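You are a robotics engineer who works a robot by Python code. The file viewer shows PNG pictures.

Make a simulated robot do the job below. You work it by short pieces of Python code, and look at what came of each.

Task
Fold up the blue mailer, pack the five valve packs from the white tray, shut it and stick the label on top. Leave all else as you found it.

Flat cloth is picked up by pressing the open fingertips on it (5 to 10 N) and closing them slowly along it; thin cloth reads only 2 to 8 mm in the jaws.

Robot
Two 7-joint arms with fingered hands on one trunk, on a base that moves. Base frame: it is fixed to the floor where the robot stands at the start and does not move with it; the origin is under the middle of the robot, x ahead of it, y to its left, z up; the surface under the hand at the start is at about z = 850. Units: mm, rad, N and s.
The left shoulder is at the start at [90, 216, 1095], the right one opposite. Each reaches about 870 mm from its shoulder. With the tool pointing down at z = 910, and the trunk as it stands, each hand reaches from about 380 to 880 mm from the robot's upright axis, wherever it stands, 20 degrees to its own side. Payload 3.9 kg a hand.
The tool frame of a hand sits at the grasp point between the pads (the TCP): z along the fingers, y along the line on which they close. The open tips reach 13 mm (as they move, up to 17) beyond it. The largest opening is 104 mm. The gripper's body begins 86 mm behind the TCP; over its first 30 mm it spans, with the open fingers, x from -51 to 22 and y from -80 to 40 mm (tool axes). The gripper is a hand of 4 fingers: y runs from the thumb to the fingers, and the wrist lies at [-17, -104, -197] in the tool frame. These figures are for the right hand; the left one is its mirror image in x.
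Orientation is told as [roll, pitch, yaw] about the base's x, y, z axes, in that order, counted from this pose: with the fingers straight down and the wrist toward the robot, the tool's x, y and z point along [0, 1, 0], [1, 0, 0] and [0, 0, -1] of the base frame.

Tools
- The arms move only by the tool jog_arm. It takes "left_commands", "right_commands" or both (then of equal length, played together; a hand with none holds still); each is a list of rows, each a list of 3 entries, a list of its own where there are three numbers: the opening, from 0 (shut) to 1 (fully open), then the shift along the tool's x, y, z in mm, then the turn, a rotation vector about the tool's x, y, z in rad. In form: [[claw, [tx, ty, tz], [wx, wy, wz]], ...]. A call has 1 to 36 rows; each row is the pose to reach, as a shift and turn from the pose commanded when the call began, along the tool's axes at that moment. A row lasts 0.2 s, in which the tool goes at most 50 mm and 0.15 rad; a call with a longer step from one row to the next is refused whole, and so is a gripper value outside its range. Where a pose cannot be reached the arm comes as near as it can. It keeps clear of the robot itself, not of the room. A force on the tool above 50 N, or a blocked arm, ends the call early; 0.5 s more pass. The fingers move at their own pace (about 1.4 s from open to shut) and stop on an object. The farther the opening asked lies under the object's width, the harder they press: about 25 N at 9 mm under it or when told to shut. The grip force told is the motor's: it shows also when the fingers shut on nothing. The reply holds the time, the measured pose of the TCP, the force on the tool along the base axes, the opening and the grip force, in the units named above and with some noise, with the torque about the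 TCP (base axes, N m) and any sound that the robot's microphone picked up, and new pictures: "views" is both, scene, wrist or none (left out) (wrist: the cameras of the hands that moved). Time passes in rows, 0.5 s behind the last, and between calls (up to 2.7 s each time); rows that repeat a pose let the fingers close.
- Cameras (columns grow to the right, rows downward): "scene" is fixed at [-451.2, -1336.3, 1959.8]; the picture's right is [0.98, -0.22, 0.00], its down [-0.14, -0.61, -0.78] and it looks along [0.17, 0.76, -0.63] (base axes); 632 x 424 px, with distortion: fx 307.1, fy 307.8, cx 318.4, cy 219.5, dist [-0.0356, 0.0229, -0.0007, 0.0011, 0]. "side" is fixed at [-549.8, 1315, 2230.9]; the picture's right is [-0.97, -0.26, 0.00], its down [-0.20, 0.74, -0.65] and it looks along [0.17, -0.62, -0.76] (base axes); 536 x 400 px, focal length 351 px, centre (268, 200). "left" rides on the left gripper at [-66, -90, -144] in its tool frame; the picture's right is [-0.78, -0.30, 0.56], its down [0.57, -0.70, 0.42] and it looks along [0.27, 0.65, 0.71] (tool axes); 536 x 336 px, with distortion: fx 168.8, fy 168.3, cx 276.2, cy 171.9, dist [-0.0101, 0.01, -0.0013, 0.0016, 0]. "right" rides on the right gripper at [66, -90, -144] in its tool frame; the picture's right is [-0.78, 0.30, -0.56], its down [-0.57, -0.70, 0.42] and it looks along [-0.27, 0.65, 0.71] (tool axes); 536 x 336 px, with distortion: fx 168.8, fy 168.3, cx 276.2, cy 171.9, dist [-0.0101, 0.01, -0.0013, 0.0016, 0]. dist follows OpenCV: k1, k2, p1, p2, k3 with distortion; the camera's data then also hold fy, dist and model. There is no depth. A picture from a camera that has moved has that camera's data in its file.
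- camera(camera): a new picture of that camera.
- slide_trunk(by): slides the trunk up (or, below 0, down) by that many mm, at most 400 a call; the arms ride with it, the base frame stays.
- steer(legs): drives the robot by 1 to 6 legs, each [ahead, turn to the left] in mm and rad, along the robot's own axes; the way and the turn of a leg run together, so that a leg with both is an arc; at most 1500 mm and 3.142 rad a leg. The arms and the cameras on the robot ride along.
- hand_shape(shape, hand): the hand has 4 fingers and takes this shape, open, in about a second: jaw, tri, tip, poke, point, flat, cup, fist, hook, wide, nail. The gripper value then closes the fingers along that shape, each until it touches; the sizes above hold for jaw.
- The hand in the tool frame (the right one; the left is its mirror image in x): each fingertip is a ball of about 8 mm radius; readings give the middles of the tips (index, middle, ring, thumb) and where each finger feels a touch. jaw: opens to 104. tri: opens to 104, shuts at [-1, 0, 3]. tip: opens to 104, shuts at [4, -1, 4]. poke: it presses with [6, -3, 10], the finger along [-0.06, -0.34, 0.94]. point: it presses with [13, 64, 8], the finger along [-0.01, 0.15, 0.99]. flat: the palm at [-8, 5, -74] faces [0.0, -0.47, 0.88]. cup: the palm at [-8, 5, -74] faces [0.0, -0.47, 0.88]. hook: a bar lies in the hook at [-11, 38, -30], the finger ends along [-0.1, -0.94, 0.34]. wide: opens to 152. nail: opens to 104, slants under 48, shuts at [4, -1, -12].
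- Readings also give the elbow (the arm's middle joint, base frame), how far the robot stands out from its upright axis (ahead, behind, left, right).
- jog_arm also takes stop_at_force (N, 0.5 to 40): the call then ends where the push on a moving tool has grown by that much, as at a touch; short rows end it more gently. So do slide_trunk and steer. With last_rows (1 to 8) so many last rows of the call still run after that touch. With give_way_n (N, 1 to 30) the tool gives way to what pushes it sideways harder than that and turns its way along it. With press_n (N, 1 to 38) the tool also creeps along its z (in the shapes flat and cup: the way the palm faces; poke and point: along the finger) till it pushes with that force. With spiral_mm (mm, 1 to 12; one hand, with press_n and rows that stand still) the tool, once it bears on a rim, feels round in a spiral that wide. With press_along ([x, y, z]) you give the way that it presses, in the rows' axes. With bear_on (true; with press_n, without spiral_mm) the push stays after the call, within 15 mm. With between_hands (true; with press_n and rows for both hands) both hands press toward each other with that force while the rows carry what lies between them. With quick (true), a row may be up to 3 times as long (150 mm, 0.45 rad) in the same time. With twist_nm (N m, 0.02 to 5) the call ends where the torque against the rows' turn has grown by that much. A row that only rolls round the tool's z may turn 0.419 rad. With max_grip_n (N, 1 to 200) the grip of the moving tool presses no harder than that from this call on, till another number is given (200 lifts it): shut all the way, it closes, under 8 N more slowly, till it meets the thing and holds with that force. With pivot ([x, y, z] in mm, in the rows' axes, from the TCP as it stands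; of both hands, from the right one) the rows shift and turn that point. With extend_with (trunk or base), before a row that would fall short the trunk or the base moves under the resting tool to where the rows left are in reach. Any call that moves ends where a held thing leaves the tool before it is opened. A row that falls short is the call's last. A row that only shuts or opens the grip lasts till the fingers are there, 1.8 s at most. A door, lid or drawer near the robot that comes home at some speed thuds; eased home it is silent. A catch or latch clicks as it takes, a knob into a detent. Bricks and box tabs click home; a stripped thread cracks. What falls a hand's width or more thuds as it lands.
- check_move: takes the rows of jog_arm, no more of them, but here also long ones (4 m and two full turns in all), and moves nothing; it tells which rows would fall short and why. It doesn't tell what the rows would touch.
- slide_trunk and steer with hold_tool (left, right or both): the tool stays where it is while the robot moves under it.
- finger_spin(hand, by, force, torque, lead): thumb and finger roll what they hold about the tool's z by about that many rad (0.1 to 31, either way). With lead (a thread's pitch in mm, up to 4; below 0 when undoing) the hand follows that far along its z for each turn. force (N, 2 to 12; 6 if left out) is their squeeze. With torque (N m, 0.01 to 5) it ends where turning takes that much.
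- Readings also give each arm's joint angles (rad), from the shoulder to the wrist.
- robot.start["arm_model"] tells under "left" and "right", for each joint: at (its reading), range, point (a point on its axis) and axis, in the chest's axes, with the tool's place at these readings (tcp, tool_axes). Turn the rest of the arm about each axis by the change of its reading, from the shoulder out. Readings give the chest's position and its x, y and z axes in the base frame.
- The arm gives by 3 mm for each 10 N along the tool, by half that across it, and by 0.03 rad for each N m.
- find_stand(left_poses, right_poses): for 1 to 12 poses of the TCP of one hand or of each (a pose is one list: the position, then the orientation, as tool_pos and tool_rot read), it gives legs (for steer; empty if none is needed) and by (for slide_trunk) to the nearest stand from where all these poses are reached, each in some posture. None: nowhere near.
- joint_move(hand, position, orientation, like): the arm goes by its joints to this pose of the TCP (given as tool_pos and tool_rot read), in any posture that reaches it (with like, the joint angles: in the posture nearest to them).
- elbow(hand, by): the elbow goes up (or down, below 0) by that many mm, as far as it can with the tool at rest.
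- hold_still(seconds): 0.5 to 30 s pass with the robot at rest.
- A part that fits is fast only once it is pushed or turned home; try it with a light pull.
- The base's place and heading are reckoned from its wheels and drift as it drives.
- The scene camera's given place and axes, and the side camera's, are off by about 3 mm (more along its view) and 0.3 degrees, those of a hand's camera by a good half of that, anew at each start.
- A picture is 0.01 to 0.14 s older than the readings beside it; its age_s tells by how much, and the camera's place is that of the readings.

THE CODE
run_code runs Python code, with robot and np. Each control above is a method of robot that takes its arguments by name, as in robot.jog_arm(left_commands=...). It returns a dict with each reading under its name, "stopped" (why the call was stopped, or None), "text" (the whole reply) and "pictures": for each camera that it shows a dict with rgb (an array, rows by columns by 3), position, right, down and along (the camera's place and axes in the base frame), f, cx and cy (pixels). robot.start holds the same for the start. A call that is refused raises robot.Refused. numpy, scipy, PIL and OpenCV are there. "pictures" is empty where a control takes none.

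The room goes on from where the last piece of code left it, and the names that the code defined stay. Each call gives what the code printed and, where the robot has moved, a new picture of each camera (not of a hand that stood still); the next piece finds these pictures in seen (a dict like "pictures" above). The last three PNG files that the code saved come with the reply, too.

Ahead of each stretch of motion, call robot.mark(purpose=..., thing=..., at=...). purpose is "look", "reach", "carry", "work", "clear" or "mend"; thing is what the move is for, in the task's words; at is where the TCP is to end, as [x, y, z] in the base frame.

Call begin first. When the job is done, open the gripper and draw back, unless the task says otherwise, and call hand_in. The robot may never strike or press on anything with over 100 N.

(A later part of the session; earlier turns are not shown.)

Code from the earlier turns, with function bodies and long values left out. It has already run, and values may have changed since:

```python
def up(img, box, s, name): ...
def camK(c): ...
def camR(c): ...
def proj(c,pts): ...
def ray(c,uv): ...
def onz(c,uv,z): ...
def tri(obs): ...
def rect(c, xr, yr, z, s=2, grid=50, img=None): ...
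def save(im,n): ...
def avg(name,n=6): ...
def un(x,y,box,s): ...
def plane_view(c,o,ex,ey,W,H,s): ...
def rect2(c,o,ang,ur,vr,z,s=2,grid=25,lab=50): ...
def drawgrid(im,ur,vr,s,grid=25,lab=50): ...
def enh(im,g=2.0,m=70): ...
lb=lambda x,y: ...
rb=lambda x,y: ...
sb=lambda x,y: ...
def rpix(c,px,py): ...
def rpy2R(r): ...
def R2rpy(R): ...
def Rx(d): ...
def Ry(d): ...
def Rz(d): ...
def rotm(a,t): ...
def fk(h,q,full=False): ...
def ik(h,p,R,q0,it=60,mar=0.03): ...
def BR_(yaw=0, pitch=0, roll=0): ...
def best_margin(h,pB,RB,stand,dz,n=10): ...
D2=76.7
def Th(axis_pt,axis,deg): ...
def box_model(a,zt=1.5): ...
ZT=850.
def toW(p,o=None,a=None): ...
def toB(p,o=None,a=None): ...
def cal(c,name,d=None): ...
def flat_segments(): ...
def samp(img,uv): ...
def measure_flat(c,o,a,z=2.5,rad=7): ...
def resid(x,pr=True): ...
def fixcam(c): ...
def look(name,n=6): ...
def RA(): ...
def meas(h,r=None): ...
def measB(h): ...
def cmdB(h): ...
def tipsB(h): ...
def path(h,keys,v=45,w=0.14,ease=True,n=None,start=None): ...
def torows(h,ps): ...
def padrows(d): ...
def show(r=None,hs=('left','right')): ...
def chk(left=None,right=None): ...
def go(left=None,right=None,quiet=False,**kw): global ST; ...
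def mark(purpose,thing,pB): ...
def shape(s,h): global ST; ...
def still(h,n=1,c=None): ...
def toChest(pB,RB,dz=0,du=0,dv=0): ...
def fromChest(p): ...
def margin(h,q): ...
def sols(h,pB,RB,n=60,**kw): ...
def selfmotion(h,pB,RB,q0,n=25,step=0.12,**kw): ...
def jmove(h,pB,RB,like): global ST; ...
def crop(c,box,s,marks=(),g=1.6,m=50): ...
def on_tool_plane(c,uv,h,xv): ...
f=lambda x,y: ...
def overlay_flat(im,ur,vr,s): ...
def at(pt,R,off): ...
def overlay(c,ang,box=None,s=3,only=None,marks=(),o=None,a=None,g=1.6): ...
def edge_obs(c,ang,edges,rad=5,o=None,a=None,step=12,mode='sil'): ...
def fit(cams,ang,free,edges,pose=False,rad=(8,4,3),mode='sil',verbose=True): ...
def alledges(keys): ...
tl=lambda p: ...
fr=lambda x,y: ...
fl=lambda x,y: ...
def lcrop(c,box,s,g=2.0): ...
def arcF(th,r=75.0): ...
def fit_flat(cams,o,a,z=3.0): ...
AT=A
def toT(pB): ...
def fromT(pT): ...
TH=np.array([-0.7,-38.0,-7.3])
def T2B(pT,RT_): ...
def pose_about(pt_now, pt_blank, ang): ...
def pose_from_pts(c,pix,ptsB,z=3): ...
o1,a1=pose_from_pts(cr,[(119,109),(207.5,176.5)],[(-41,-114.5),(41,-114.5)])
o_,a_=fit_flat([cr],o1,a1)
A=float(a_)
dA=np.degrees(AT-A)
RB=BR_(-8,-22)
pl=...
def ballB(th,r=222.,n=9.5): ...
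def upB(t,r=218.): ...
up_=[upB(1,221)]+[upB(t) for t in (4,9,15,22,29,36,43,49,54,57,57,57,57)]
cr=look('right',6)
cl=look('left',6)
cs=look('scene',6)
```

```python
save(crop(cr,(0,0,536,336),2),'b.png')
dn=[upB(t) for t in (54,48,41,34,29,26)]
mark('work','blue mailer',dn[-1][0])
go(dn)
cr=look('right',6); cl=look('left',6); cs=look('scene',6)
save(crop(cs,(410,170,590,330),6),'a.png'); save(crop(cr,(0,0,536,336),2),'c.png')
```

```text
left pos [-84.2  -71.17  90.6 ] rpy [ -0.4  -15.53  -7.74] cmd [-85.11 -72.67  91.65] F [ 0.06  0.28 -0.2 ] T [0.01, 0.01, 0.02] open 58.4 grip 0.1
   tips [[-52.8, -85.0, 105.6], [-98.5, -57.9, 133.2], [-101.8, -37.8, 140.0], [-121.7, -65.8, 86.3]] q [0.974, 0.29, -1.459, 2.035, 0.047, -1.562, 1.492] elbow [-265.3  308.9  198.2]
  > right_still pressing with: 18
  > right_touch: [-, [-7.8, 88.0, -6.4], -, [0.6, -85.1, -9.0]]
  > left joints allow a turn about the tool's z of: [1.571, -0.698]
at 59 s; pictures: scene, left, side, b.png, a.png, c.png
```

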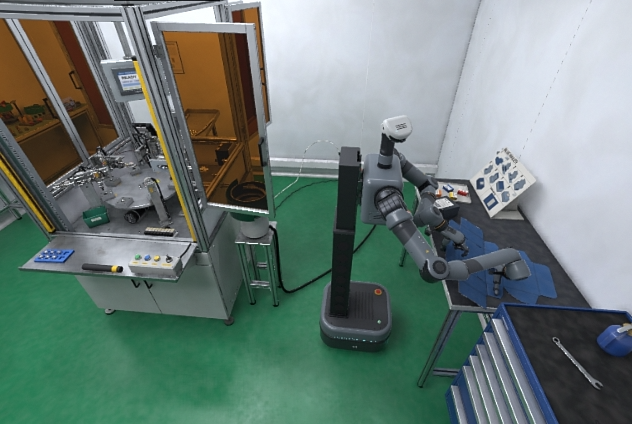

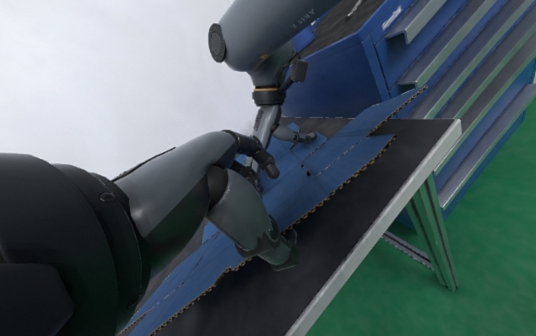

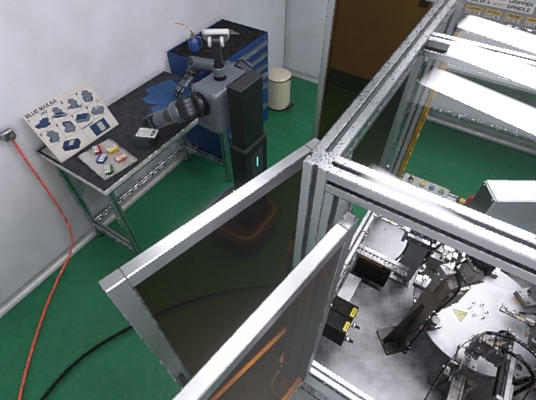

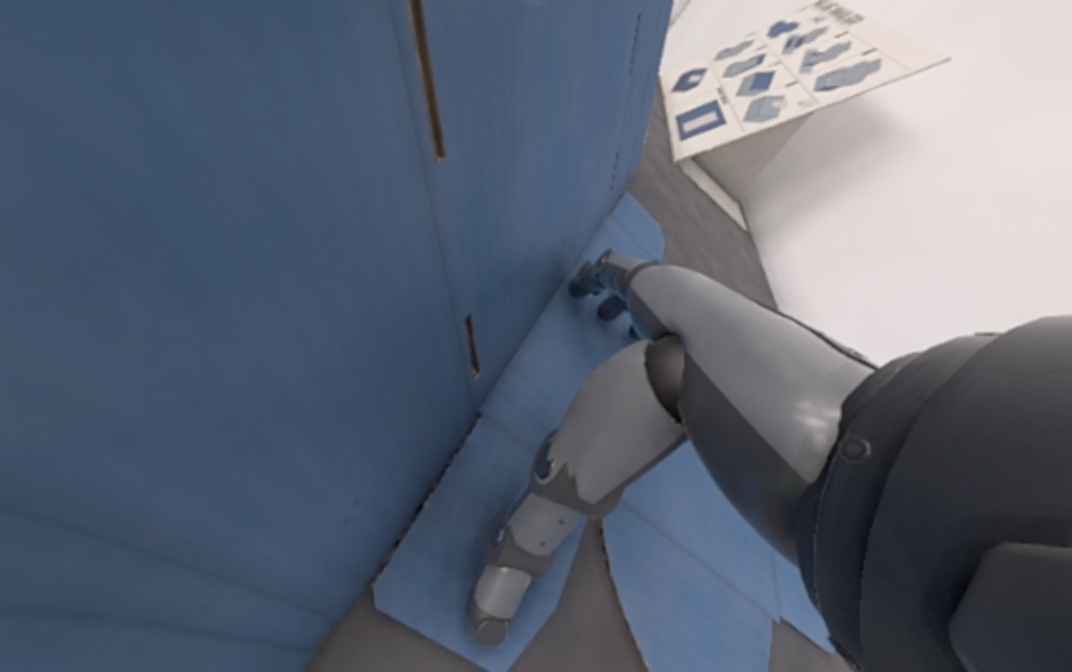

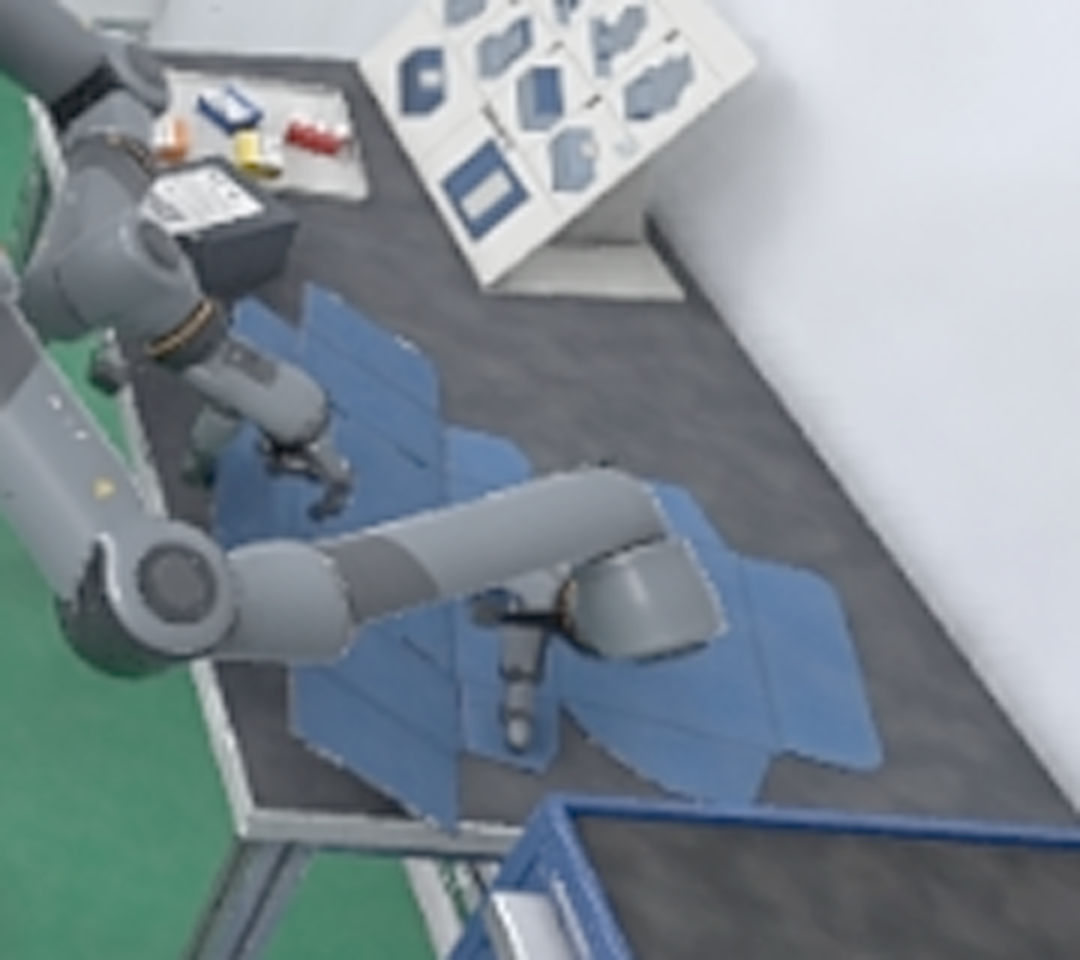

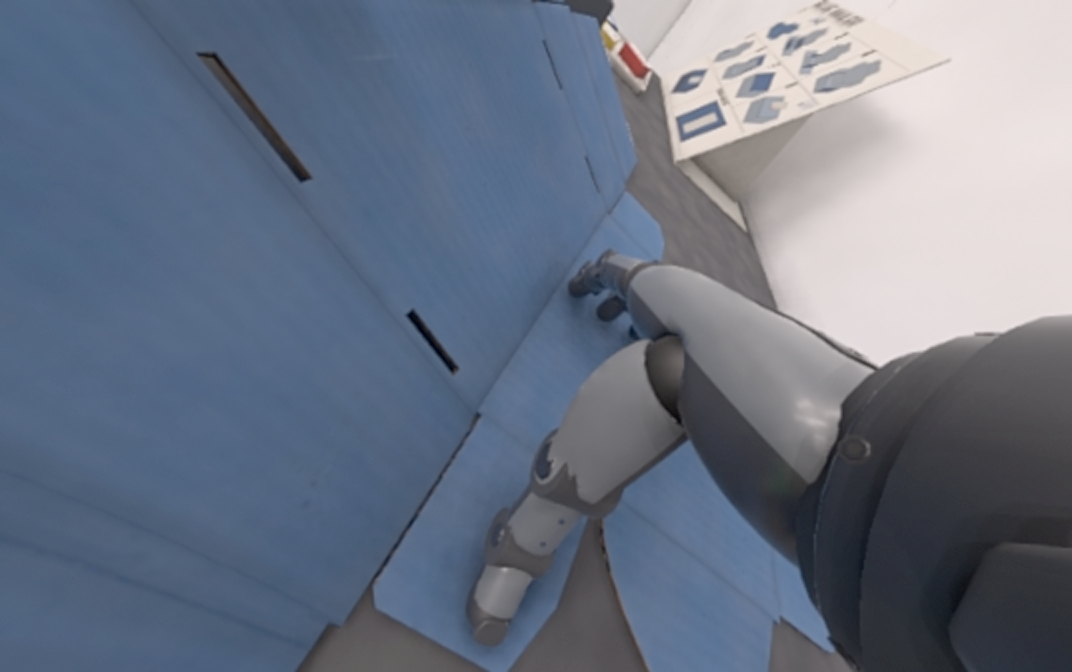

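```python
_bm=box_model
def box_model(a,zt=1.5):
    P,T=_bm(a,zt)
    if a.get('tilt',0):
        M=Th([D2,0,zt],[0,1,0],a['tilt']); P={k:v@M[:3,:3].T+M[:3,3] for k,v in P.items()}; T={k:M@v for k,v in T.items()}
    return P,T
def tilt_from(c,pix,ub):
    out=[]
    for px,u in zip(pix,ub):
        ts=np.arange(0,90,.1); pts=np.array([(Th([D2,0,1.5],[0,1,0],t)@[u,-114.5,3,1])[:3] for t in ts])
        d=np.linalg.norm(proj(c,toW(pts))-px,axis=1); out.append((round(ts[d.argmin()],1),round(d.min(),1)))
    return out
print('top',tilt_from(cr,np.array([(441,158),(470,316),(478,376)])/2,(-25,25,57)))
print('rest',tilt_from(cr,np.array([(205,53),(308,181),(411,313),(457,372)])/2,(-57,-25,25,57)))
t0=27
def fitT(c):
    best=None
    return fit(c,{'tilt':t0,'B':t0,'F':3},['F'],[('F',1),('F',4),('Fer',4),('Fel',4)])
an,_,_=fitT([cl]); save(overlay(cl,an,(100,0,536,336),3),'a.png')
```

```text
top [(np.float64(55.4), np.float64(3.3)), (np.float64(56.3), np.float64(0.8)), (np.float64(55.2), np.float64(0.7))]
rest [(np.float64(24.1), np.float64(4.3)), (np.float64(24.8), np.float64(3.7)), (np.float64(25.6), np.float64(2.2)), (np.float64(23.6), np.float64(0.7))]
{'F': -0.7} n [15] med 0.18
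at 59 s; pictures: a.png
```

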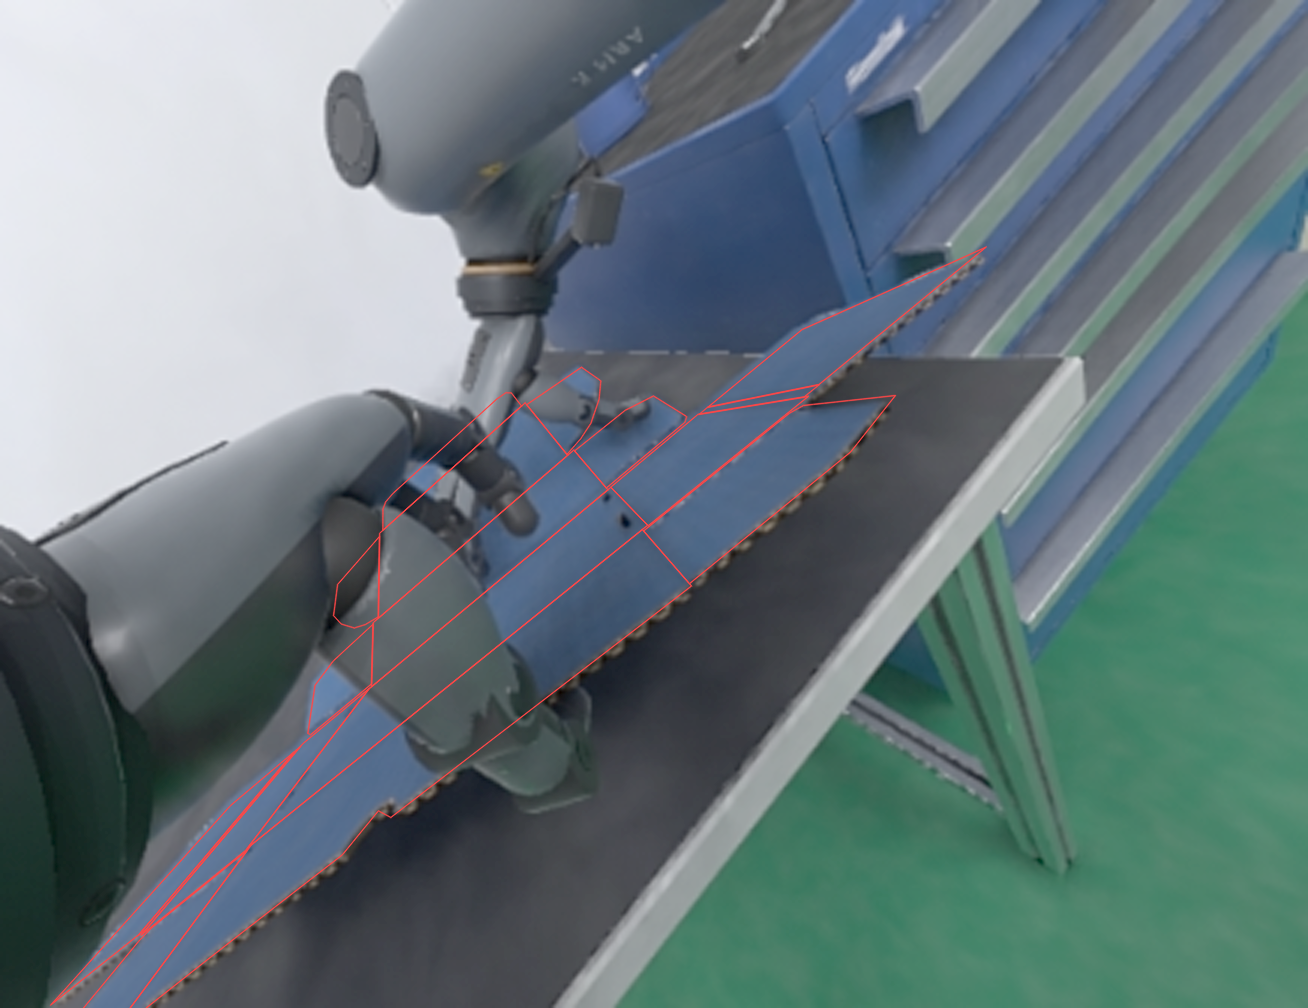

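```python
dn=[upB(t,221) for t in (23,18,15)]
mark('work','blue mailer',dn[-1][0])
go(dn)
cr=look('right',6); cl=look('left',6)
save(crop(cr,(0,0,536,336),2),'c.png')
```

```text
left pos [-100.73  -71.53   53.7 ] rpy [ -0.34 -18.28  -7.74] cmd [-101.13  -72.65   54.49] F [ 0.25 -0.56  0.9 ] T [-0.02, -0.0, -0.03] open 58.4 grip 0.0
   tips [[-70.1, -85.2, 70.3], [-117.1, -58.0, 95.5], [-120.7, -37.9, 102.0], [-137.9, -66.2, 47.6]] q [0.929, 0.302, -1.58, 2.012, -0.096, -1.525, 1.583] elbow [-277.09  310.24  187.7 ]
  > right_still pressing with: 18
  > right_touch: [-, [-7.3, 87.9, -4.8], -, [-0.5, -84.8, -9.4]]
  > left joints allow a turn about the tool's z of: [1.92, -0.873]
at 60 s; pictures: scene, left, side, c.png
```

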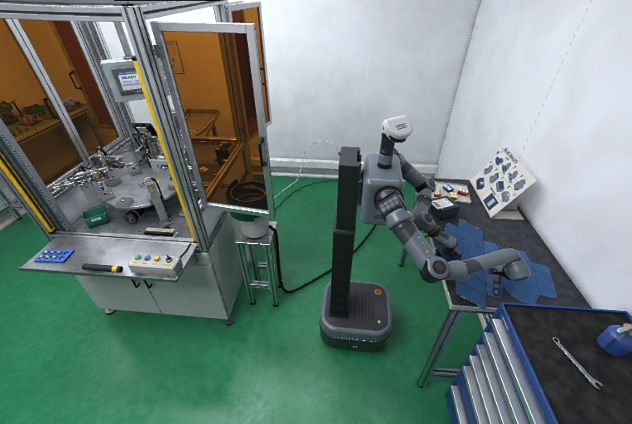

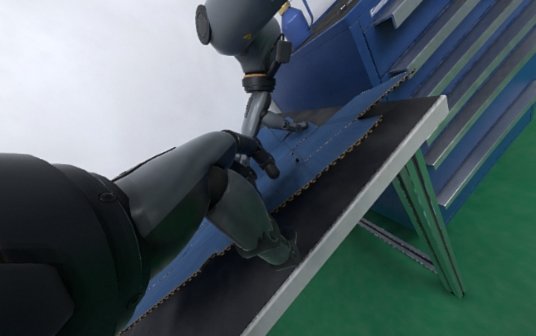

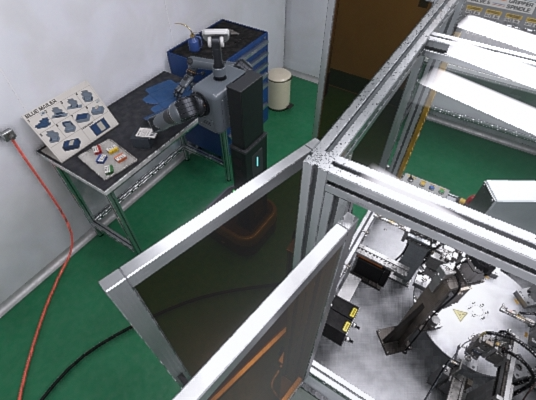

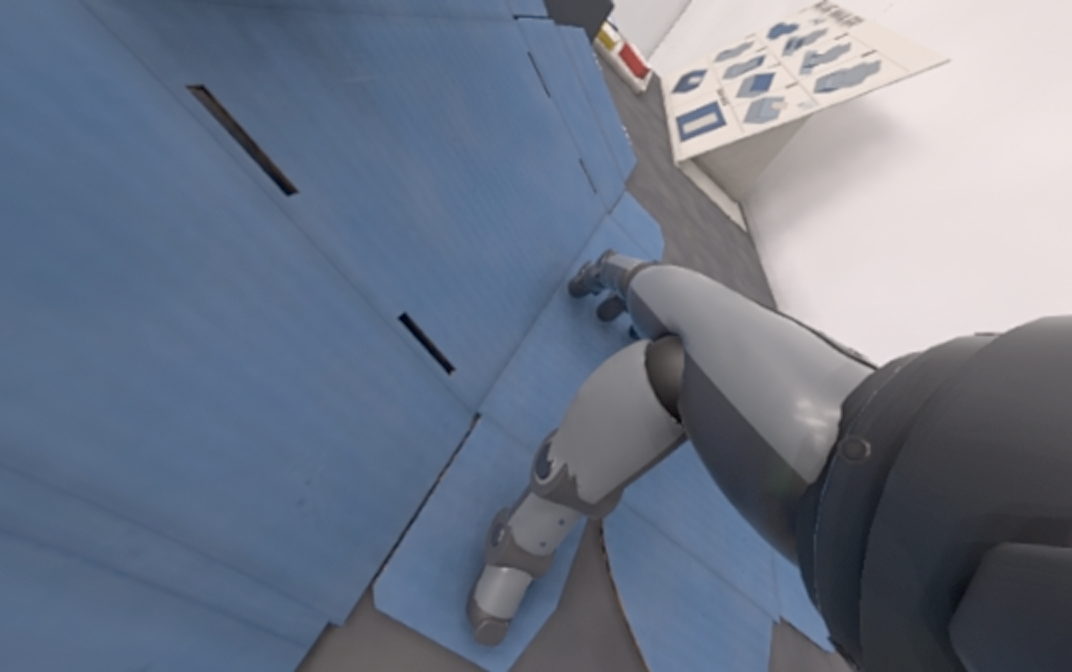

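```python
print('rest',tilt_from(cr,np.array([(195,86),(294,194),(402,316),(452,372)])/2,(-57,-25,25,57)))
an,_,_=fit([cl],{'tilt':21,'B':21,'F':0},['tilt'],[('Sr',0),('Ir',0)]); an['B']=an['tilt']
an,_,_=fit([cl],an,['F'],[('F',1),('F',4),('Fer',4),('Fel',4)])
save(overlay(cl,an,(100,0,536,336),3),'a.png')
```

```text
rest [(np.float64(17.9), np.float64(3.5)), (np.float64(18.4), np.float64(2.5)), (np.float64(18.2), np.float64(2.0)), (np.float64(13.6), np.float64(0.2))]
{'tilt': 20.1} n [2] med 0.55 
{'F': 1.0} n [16] med 0.21
at 60 s; pictures: a.png
```

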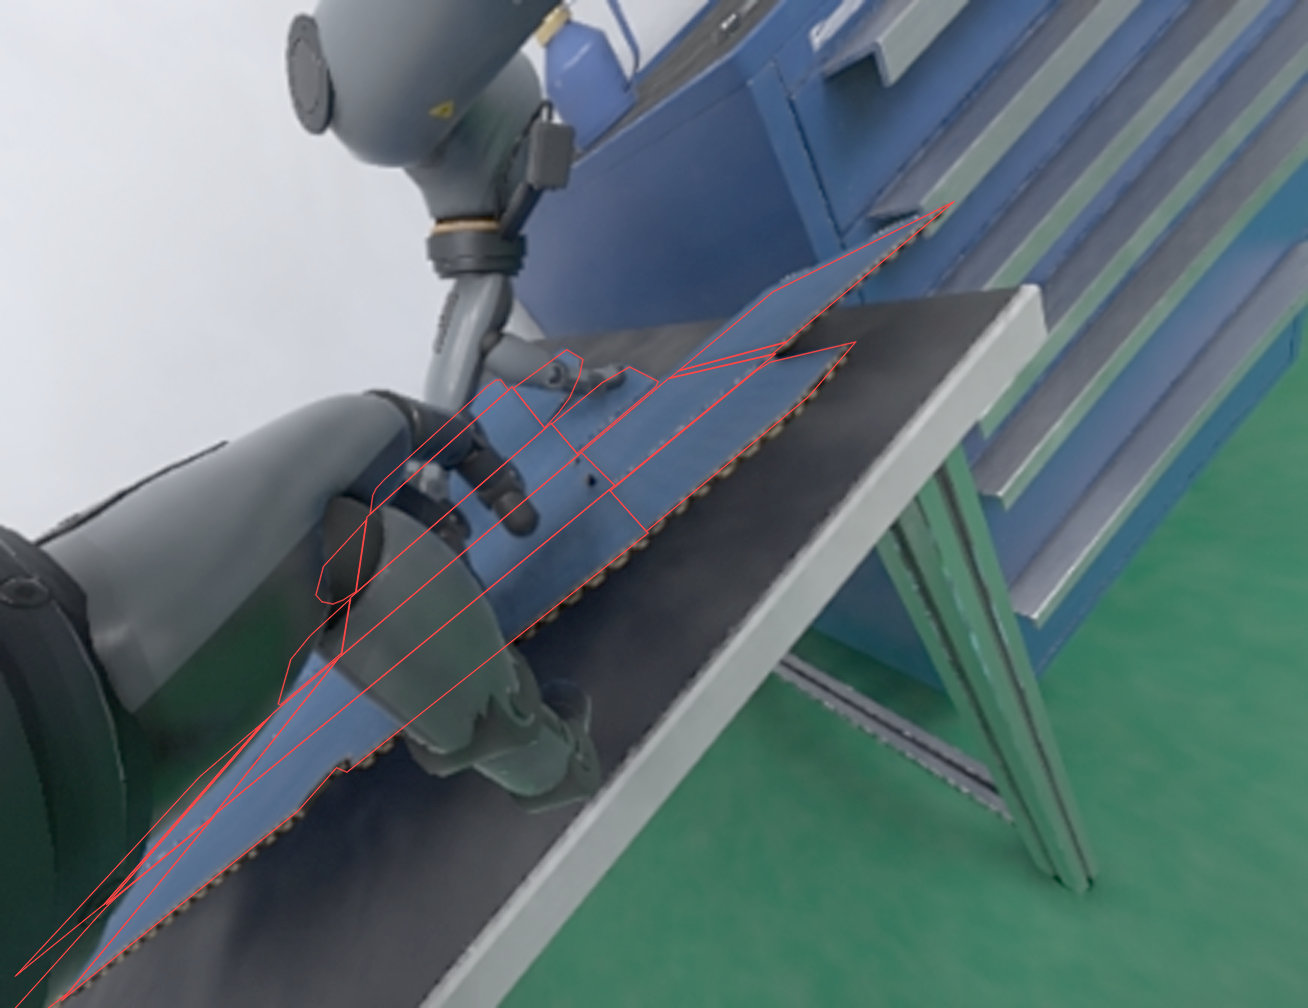

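```python
def ballF(th,v=45,r=64.,n=9.5):
    t=np.radians(th); return np.array([-D2-r*np.cos(t)-n*np.sin(t),v,1.5+r*np.sin(t)-n*np.cos(t)])
def poseF(th):
    R=BR_(-12,-22+max(0,th-29)*0.3); return (at(ballF(th),R,TH),R,0.56)
pr=path('right',[((100,-93,22),BR_(93,-0.8),1.0),((40,-98,40),BR_(90,-0.5),1.0),((-3,-100,36),None,1.0),((-5,-100,3),BR_(90,-0.5),1.0)],v=24)
R=BR_(-12,-22)
pl=path('left',[(at((-139,0,46),R,TH),R,0.56),(at((-139,42,42),R,TH),R,0.56),poseF(29)],n=len(pr))
fold=[poseF(t) for t in (36,47,60,74,88,101,112,119,121,121)]
print(len(pr)); chk(left=pl+fold,right=pr)
mark('work','blue mailer',(-5,-100,-3))
go(pl,pr,quiet=True)
go(right=still('right',3),press_n=22,bear_on=True); show(hs=('left',))
cr=look('right',6); cl=look('left',6); cs=look('scene',6)
save(overlay(cl,{'F':29,'B':18},(100,0,536,336),3,marks=tipsB('left')),'a.png'); save(overlay(cr,{'F':29,'B':18},None,2),'b.png')
```

```text
9
19 rows: every row is in reach
left fingertips at the last pose, as now bent (base frame): [[530.0, -449.0, 900.0], [520.0, -409.0, 944.0], [532.0, -394.0, 953.0], [485.0, -390.0, 909.0]]
right fingertips at the last pose, as now bent (base frame): [[473.0, -462.0, 859.0], [495.0, -476.0, 858.0], [517.0, -490.0, 861.0], [393.0, -609.0, 857.0]]
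right pos [  -8.23 -102.29   -5.6 ] rpy [-0.06 -0.69 89.32] cmd [  -8.23 -102.29   -5.6 ] F [-2.36  0.12 17.4 ] T [-0.2, -0.1, -0.13] open 152.0 grip 0.1
   tips [[-21.8, -20.8, 9.2], [4.1, -17.3, 9.5], [29.6, -18.2, 11.8], [-8.4, -188.3, 8.0]] q [0.227, 1.124, -0.445, 2.012, 1.541, -1.073, -0.773] elbow [-269.05 -426.84  225.2 ]
  > left_mean force: [-0.18, -0.66, -5.74]
  > left_touch: [-, -, -, [0.2, -35.3, -11.5]]
  > right_mean force: [-1.0, 0.91, 15.16]
  > right_still pressing with: 22
  > right_touch: [-, [-11.7, 90.1, -7.1], -, [-0.1, -85.3, -8.6]]
  > right joints allow a turn about the tool's z of: [2.269, -2.793]
left pos [-99.24  36.66  28.3 ] rpy [  0.06 -22.46 -11.87] cmd [-100.     37.79   31.69] F [ 0.08 -0.31 -5.5 ] T [-0.06, -0.2, -0.01] open 58.6 grip 0.1
   tips [[-70.9, 21.0, 47.1], [-117.6, 51.6, 68.7], [-120.2, 72.0, 74.9], [-136.3, 44.4, 18.8]] q [0.862, 0.737, -1.651, 2.19, -0.304, -1.232, 1.637] elbow [-330.83  424.29  214.8 ]
  > left_mean force: [-0.18, -0.66, -5.74]
  > left_touch: [-, -, -, [0.2, -35.3, -11.5]]
  > right_mean force: [-1.0, 0.91, 15.16]
  > right_still pressing with: 22
  > right_touch: [-, [-11.7, 90.1, -7.1], -, [-0.1, -85.3, -8.6]]
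  > right joints allow a turn about the tool's z of: [2.269, -2.793]
at 63 s; pictures: scene, right, left, side, a.png, b.png
```

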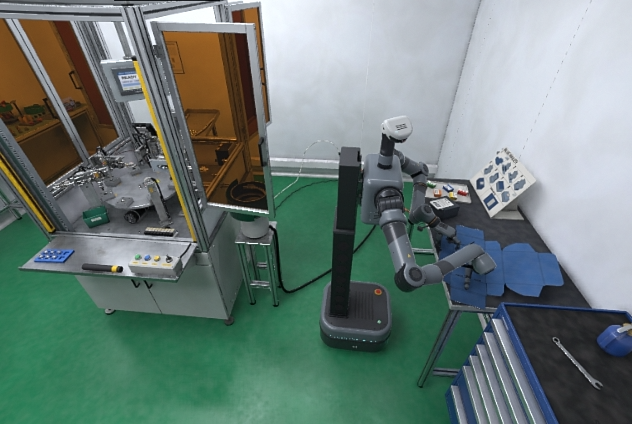

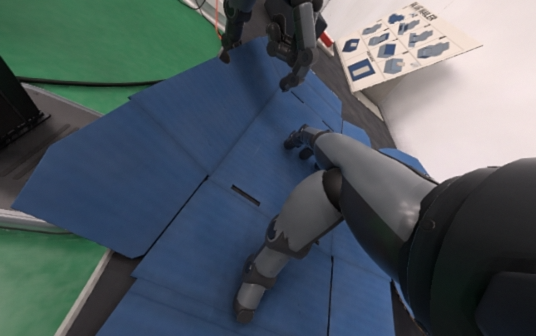

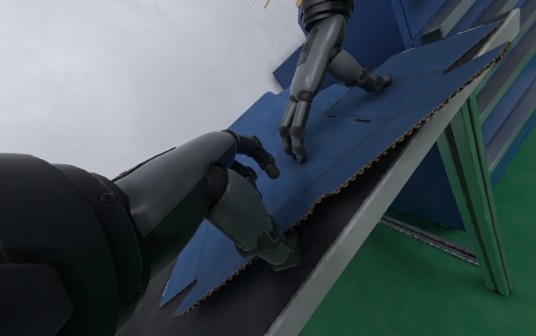

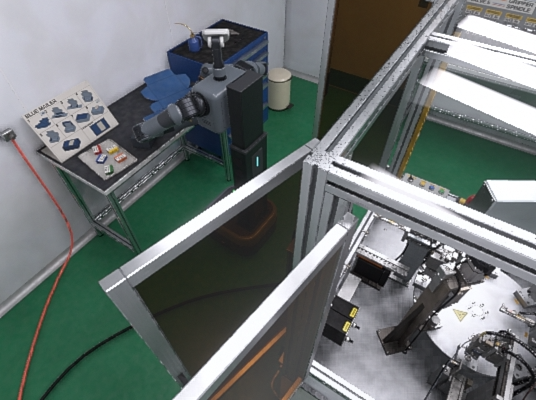

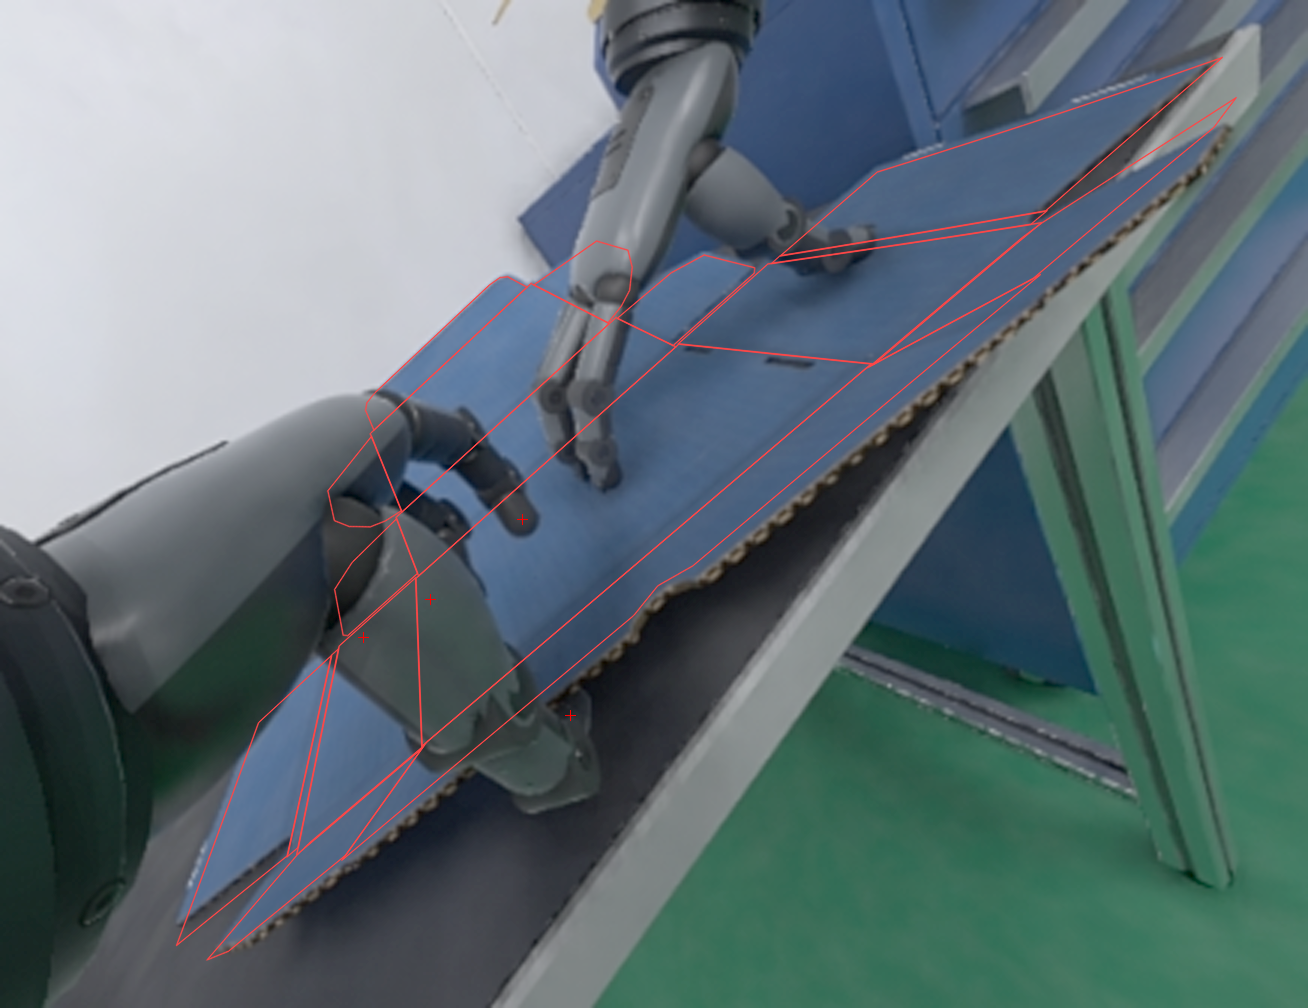

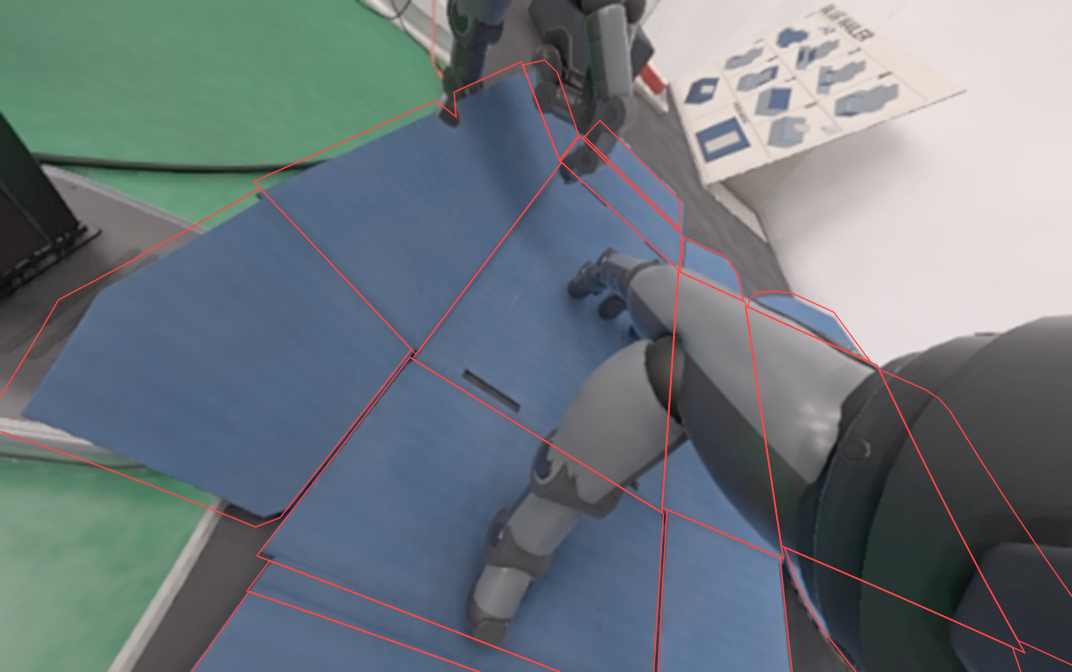

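```python
fold=[poseF(t) for t in (35,45,57,70,84,98,110,119,124,125,125,125)]
mark('work','blue mailer',fold[-1][0])
go(fold); show(hs=('right',))
cr=look('right',6); cl=look('left',6)
EF=[('F',1),('F',4),('Fer',2),('Fer',3),('Fer',4),('Fel',2),('Fel',3),('Fel',4)]
save(overlay(cl,{'F':120,'B':18},(100,0,536,336),3,marks=tipsB('left')),'a.png'); save(overlay(cr,{'F':120,'B':18},None,2),'b.png')
```

```text
left pos [-11.09  37.04  47.8 ] rpy [ -0.34   6.7  -11.87] cmd [-11.56  38.02  47.63] F [-3.5  -0.51  1.  ] T [0.03, 0.01, 0.06] open 57.9 grip 0.1
   tips [[22.4, 20.3, 49.2], [-7.5, 47.7, 93.3], [-6.4, 67.3, 101.9], [-47.8, 43.9, 58.5]] q [1.176, 0.585, -1.391, 1.895, 0.745, -1.222, 1.216] elbow [-253.18  380.62  279.  ]
  > left_mean force: [-3.28, 1.25, 0.9]
  > left_touch: [-, -, -, [3.1, -33.3, -0.3]]
  > right_mean force: [-0.42, -0.4, 22.44]
  > right_still pressing with: 22
  > right_touch: [-, [-8.5, 89.3, -5.6], -, [0.0, -84.7, -9.1]]
  > left joints allow a turn about the tool's z of: [2.443, -2.269]
right pos [  -7.95 -101.99   -4.9 ] rpy [-0.34 -0.92 89.26] cmd [  -8.23 -102.29   -5.6 ] F [ 0.24 -1.28 22.2 ] T [-0.11, -0.09, -0.23] open 151.6 grip 0.1
   tips [[-21.6, -19.3, 10.2], [4.4, -18.1, 10.4], [29.8, -18.0, 13.0], [-8.2, -188.0, 8.3]] q [0.229, 1.124, -0.445, 2.012, 1.538, -1.07, -0.771] elbow [-267.19 -425.49  225.5 ]
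  > left_mean force: [-3.28, 1.25, 0.9]
  > left_touch: [-, -, -, [3.1, -33.3, -0.3]]
  > right_mean force: [-0.42, -0.4, 22.44]
  > right_still pressing with: 22
  > right_touch: [-, [-8.5, 89.3, -5.6], -, [0.0, -84.7, -9.1]]
  > left joints allow a turn about the tool's z of: [2.443, -2.269]
at 66 s; pictures: scene, left, side, a.png, b.png
```

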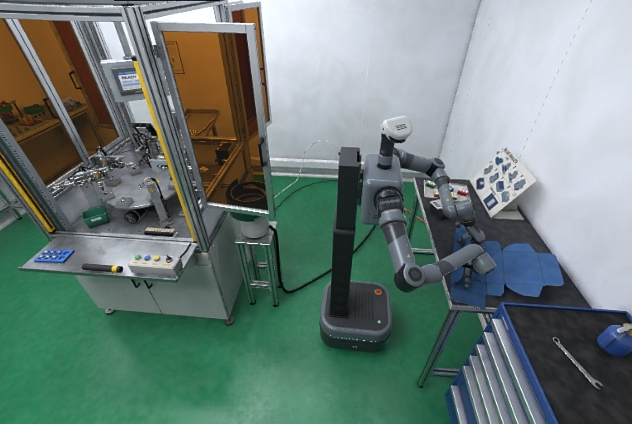

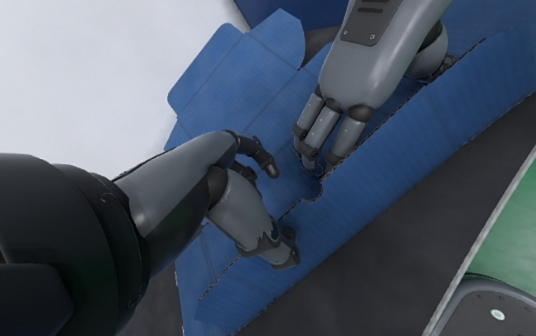

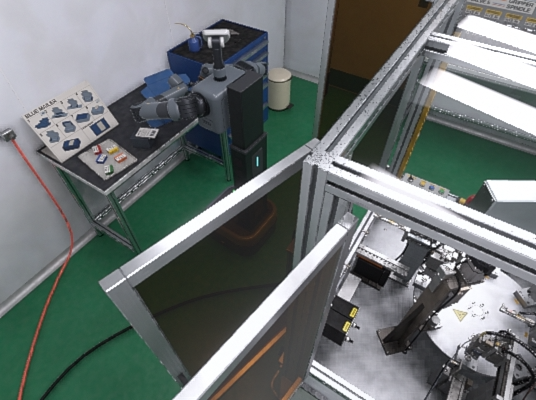

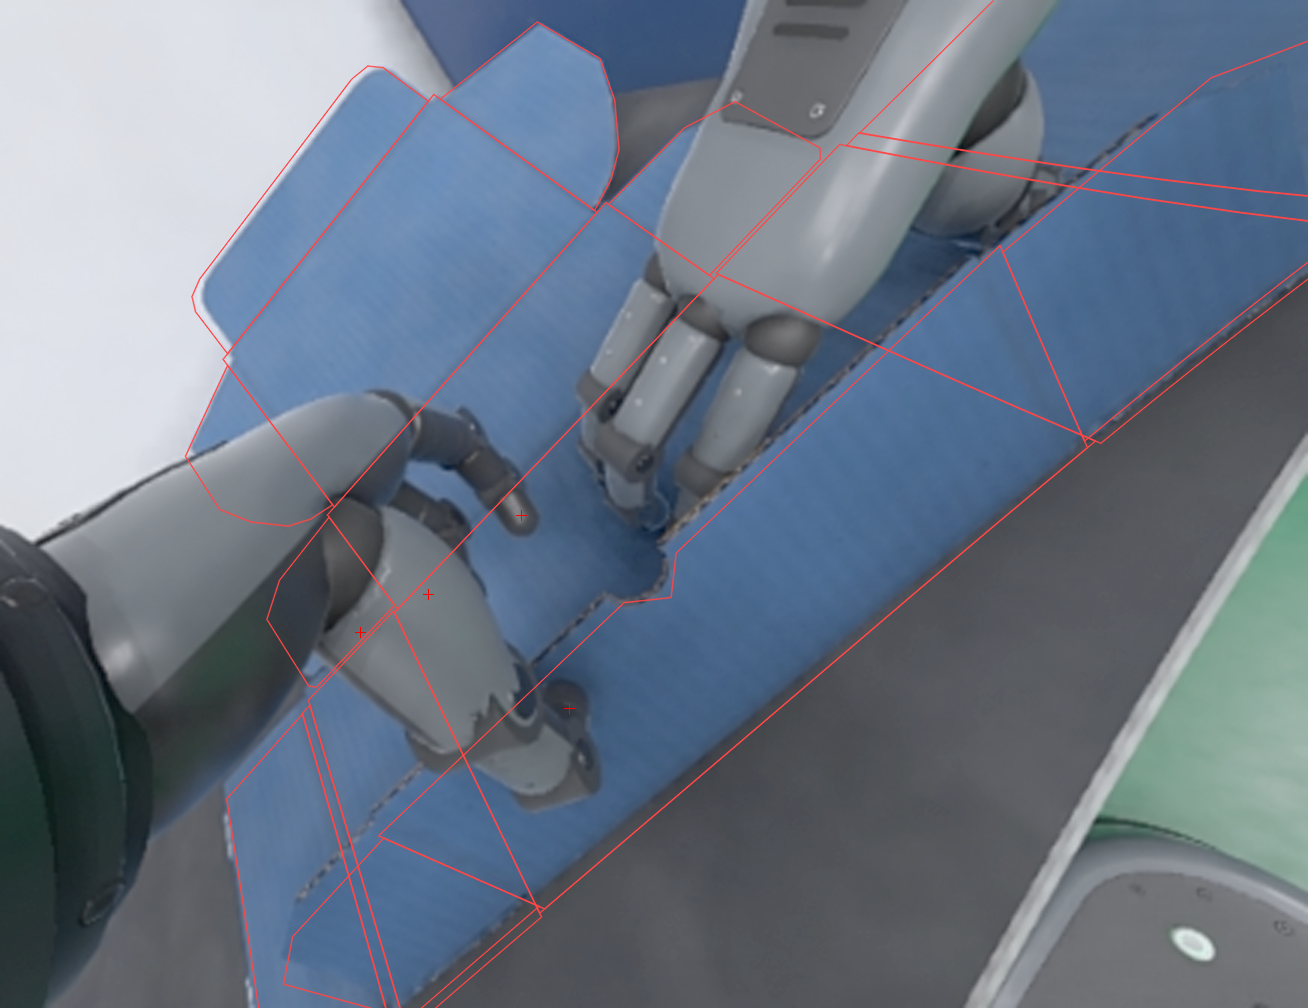

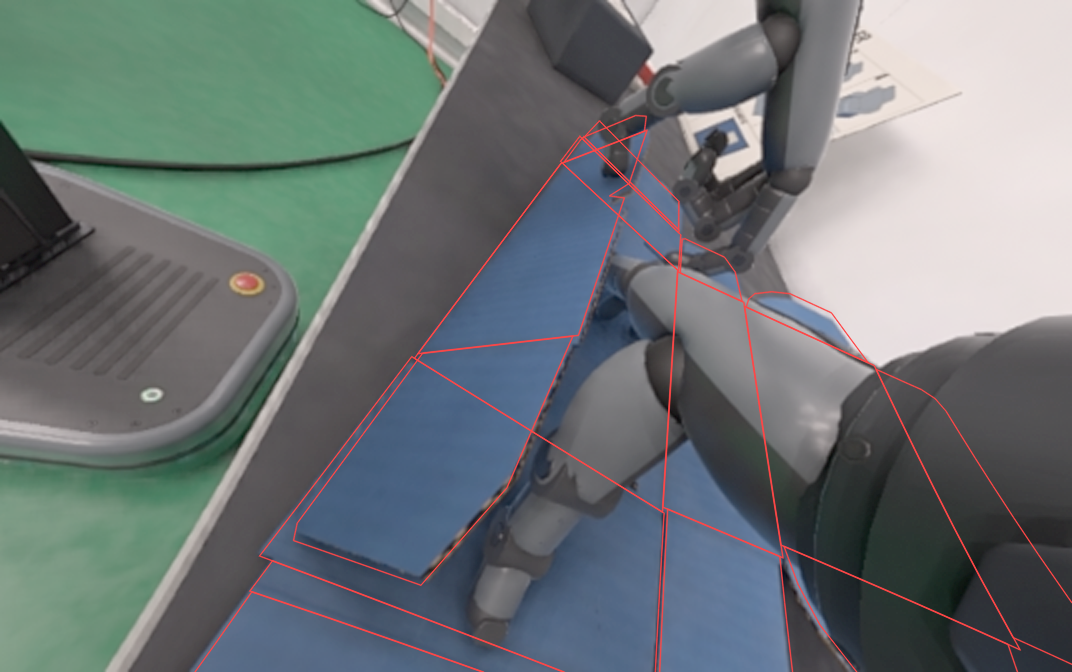

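```python
back=[poseF(t) for t in (120,108,95,84,78)]
mark('clear','blue mailer',back[-1][0])
go(back)
cr=look('right',6); cl=look('left',6)
an,_,_=fit([cr],{'F':88,'B':18},['F'],EF,rad=(12,6,3))
save(overlay(cl,an,(100,0,536,336),3,marks=tipsB('left')),'a.png'); save(overlay(cr,an,None,2),'b.png')
```

```text
left pos [-61.59  38.24  58.2 ] rpy [ -0.11  -7.39 -11.7 ] cmd [-61.38  37.66  59.71] F [-0.95 -0.74  0.5 ] T [-0.02, 0.03, -0.05] open 58.2 grip 0.0
   tips [[-29.5, 21.9, 68.4], [-69.0, 51.0, 102.7], [-69.9, 71.0, 110.4], [-98.7, 45.9, 59.0]] q [1.051, 0.709, -1.485, 2.171, 0.29, -1.25, 1.442] elbow [-290.24  410.68  259.1 ]
  > left_touch: [-, -, -, [1.4, -29.9, -8.0]]
  > right_still pressing with: 22
  > right_touch: [-, [-9.9, 89.3, -6.1], -, [0.4, -85.8, -9.0]]
  > left joints allow a turn about the tool's z of: [1.047, -1.571]
{'F': 89.0} n [9] med 0.42
at 68 s; pictures: scene, left, side, a.png, b.png
```

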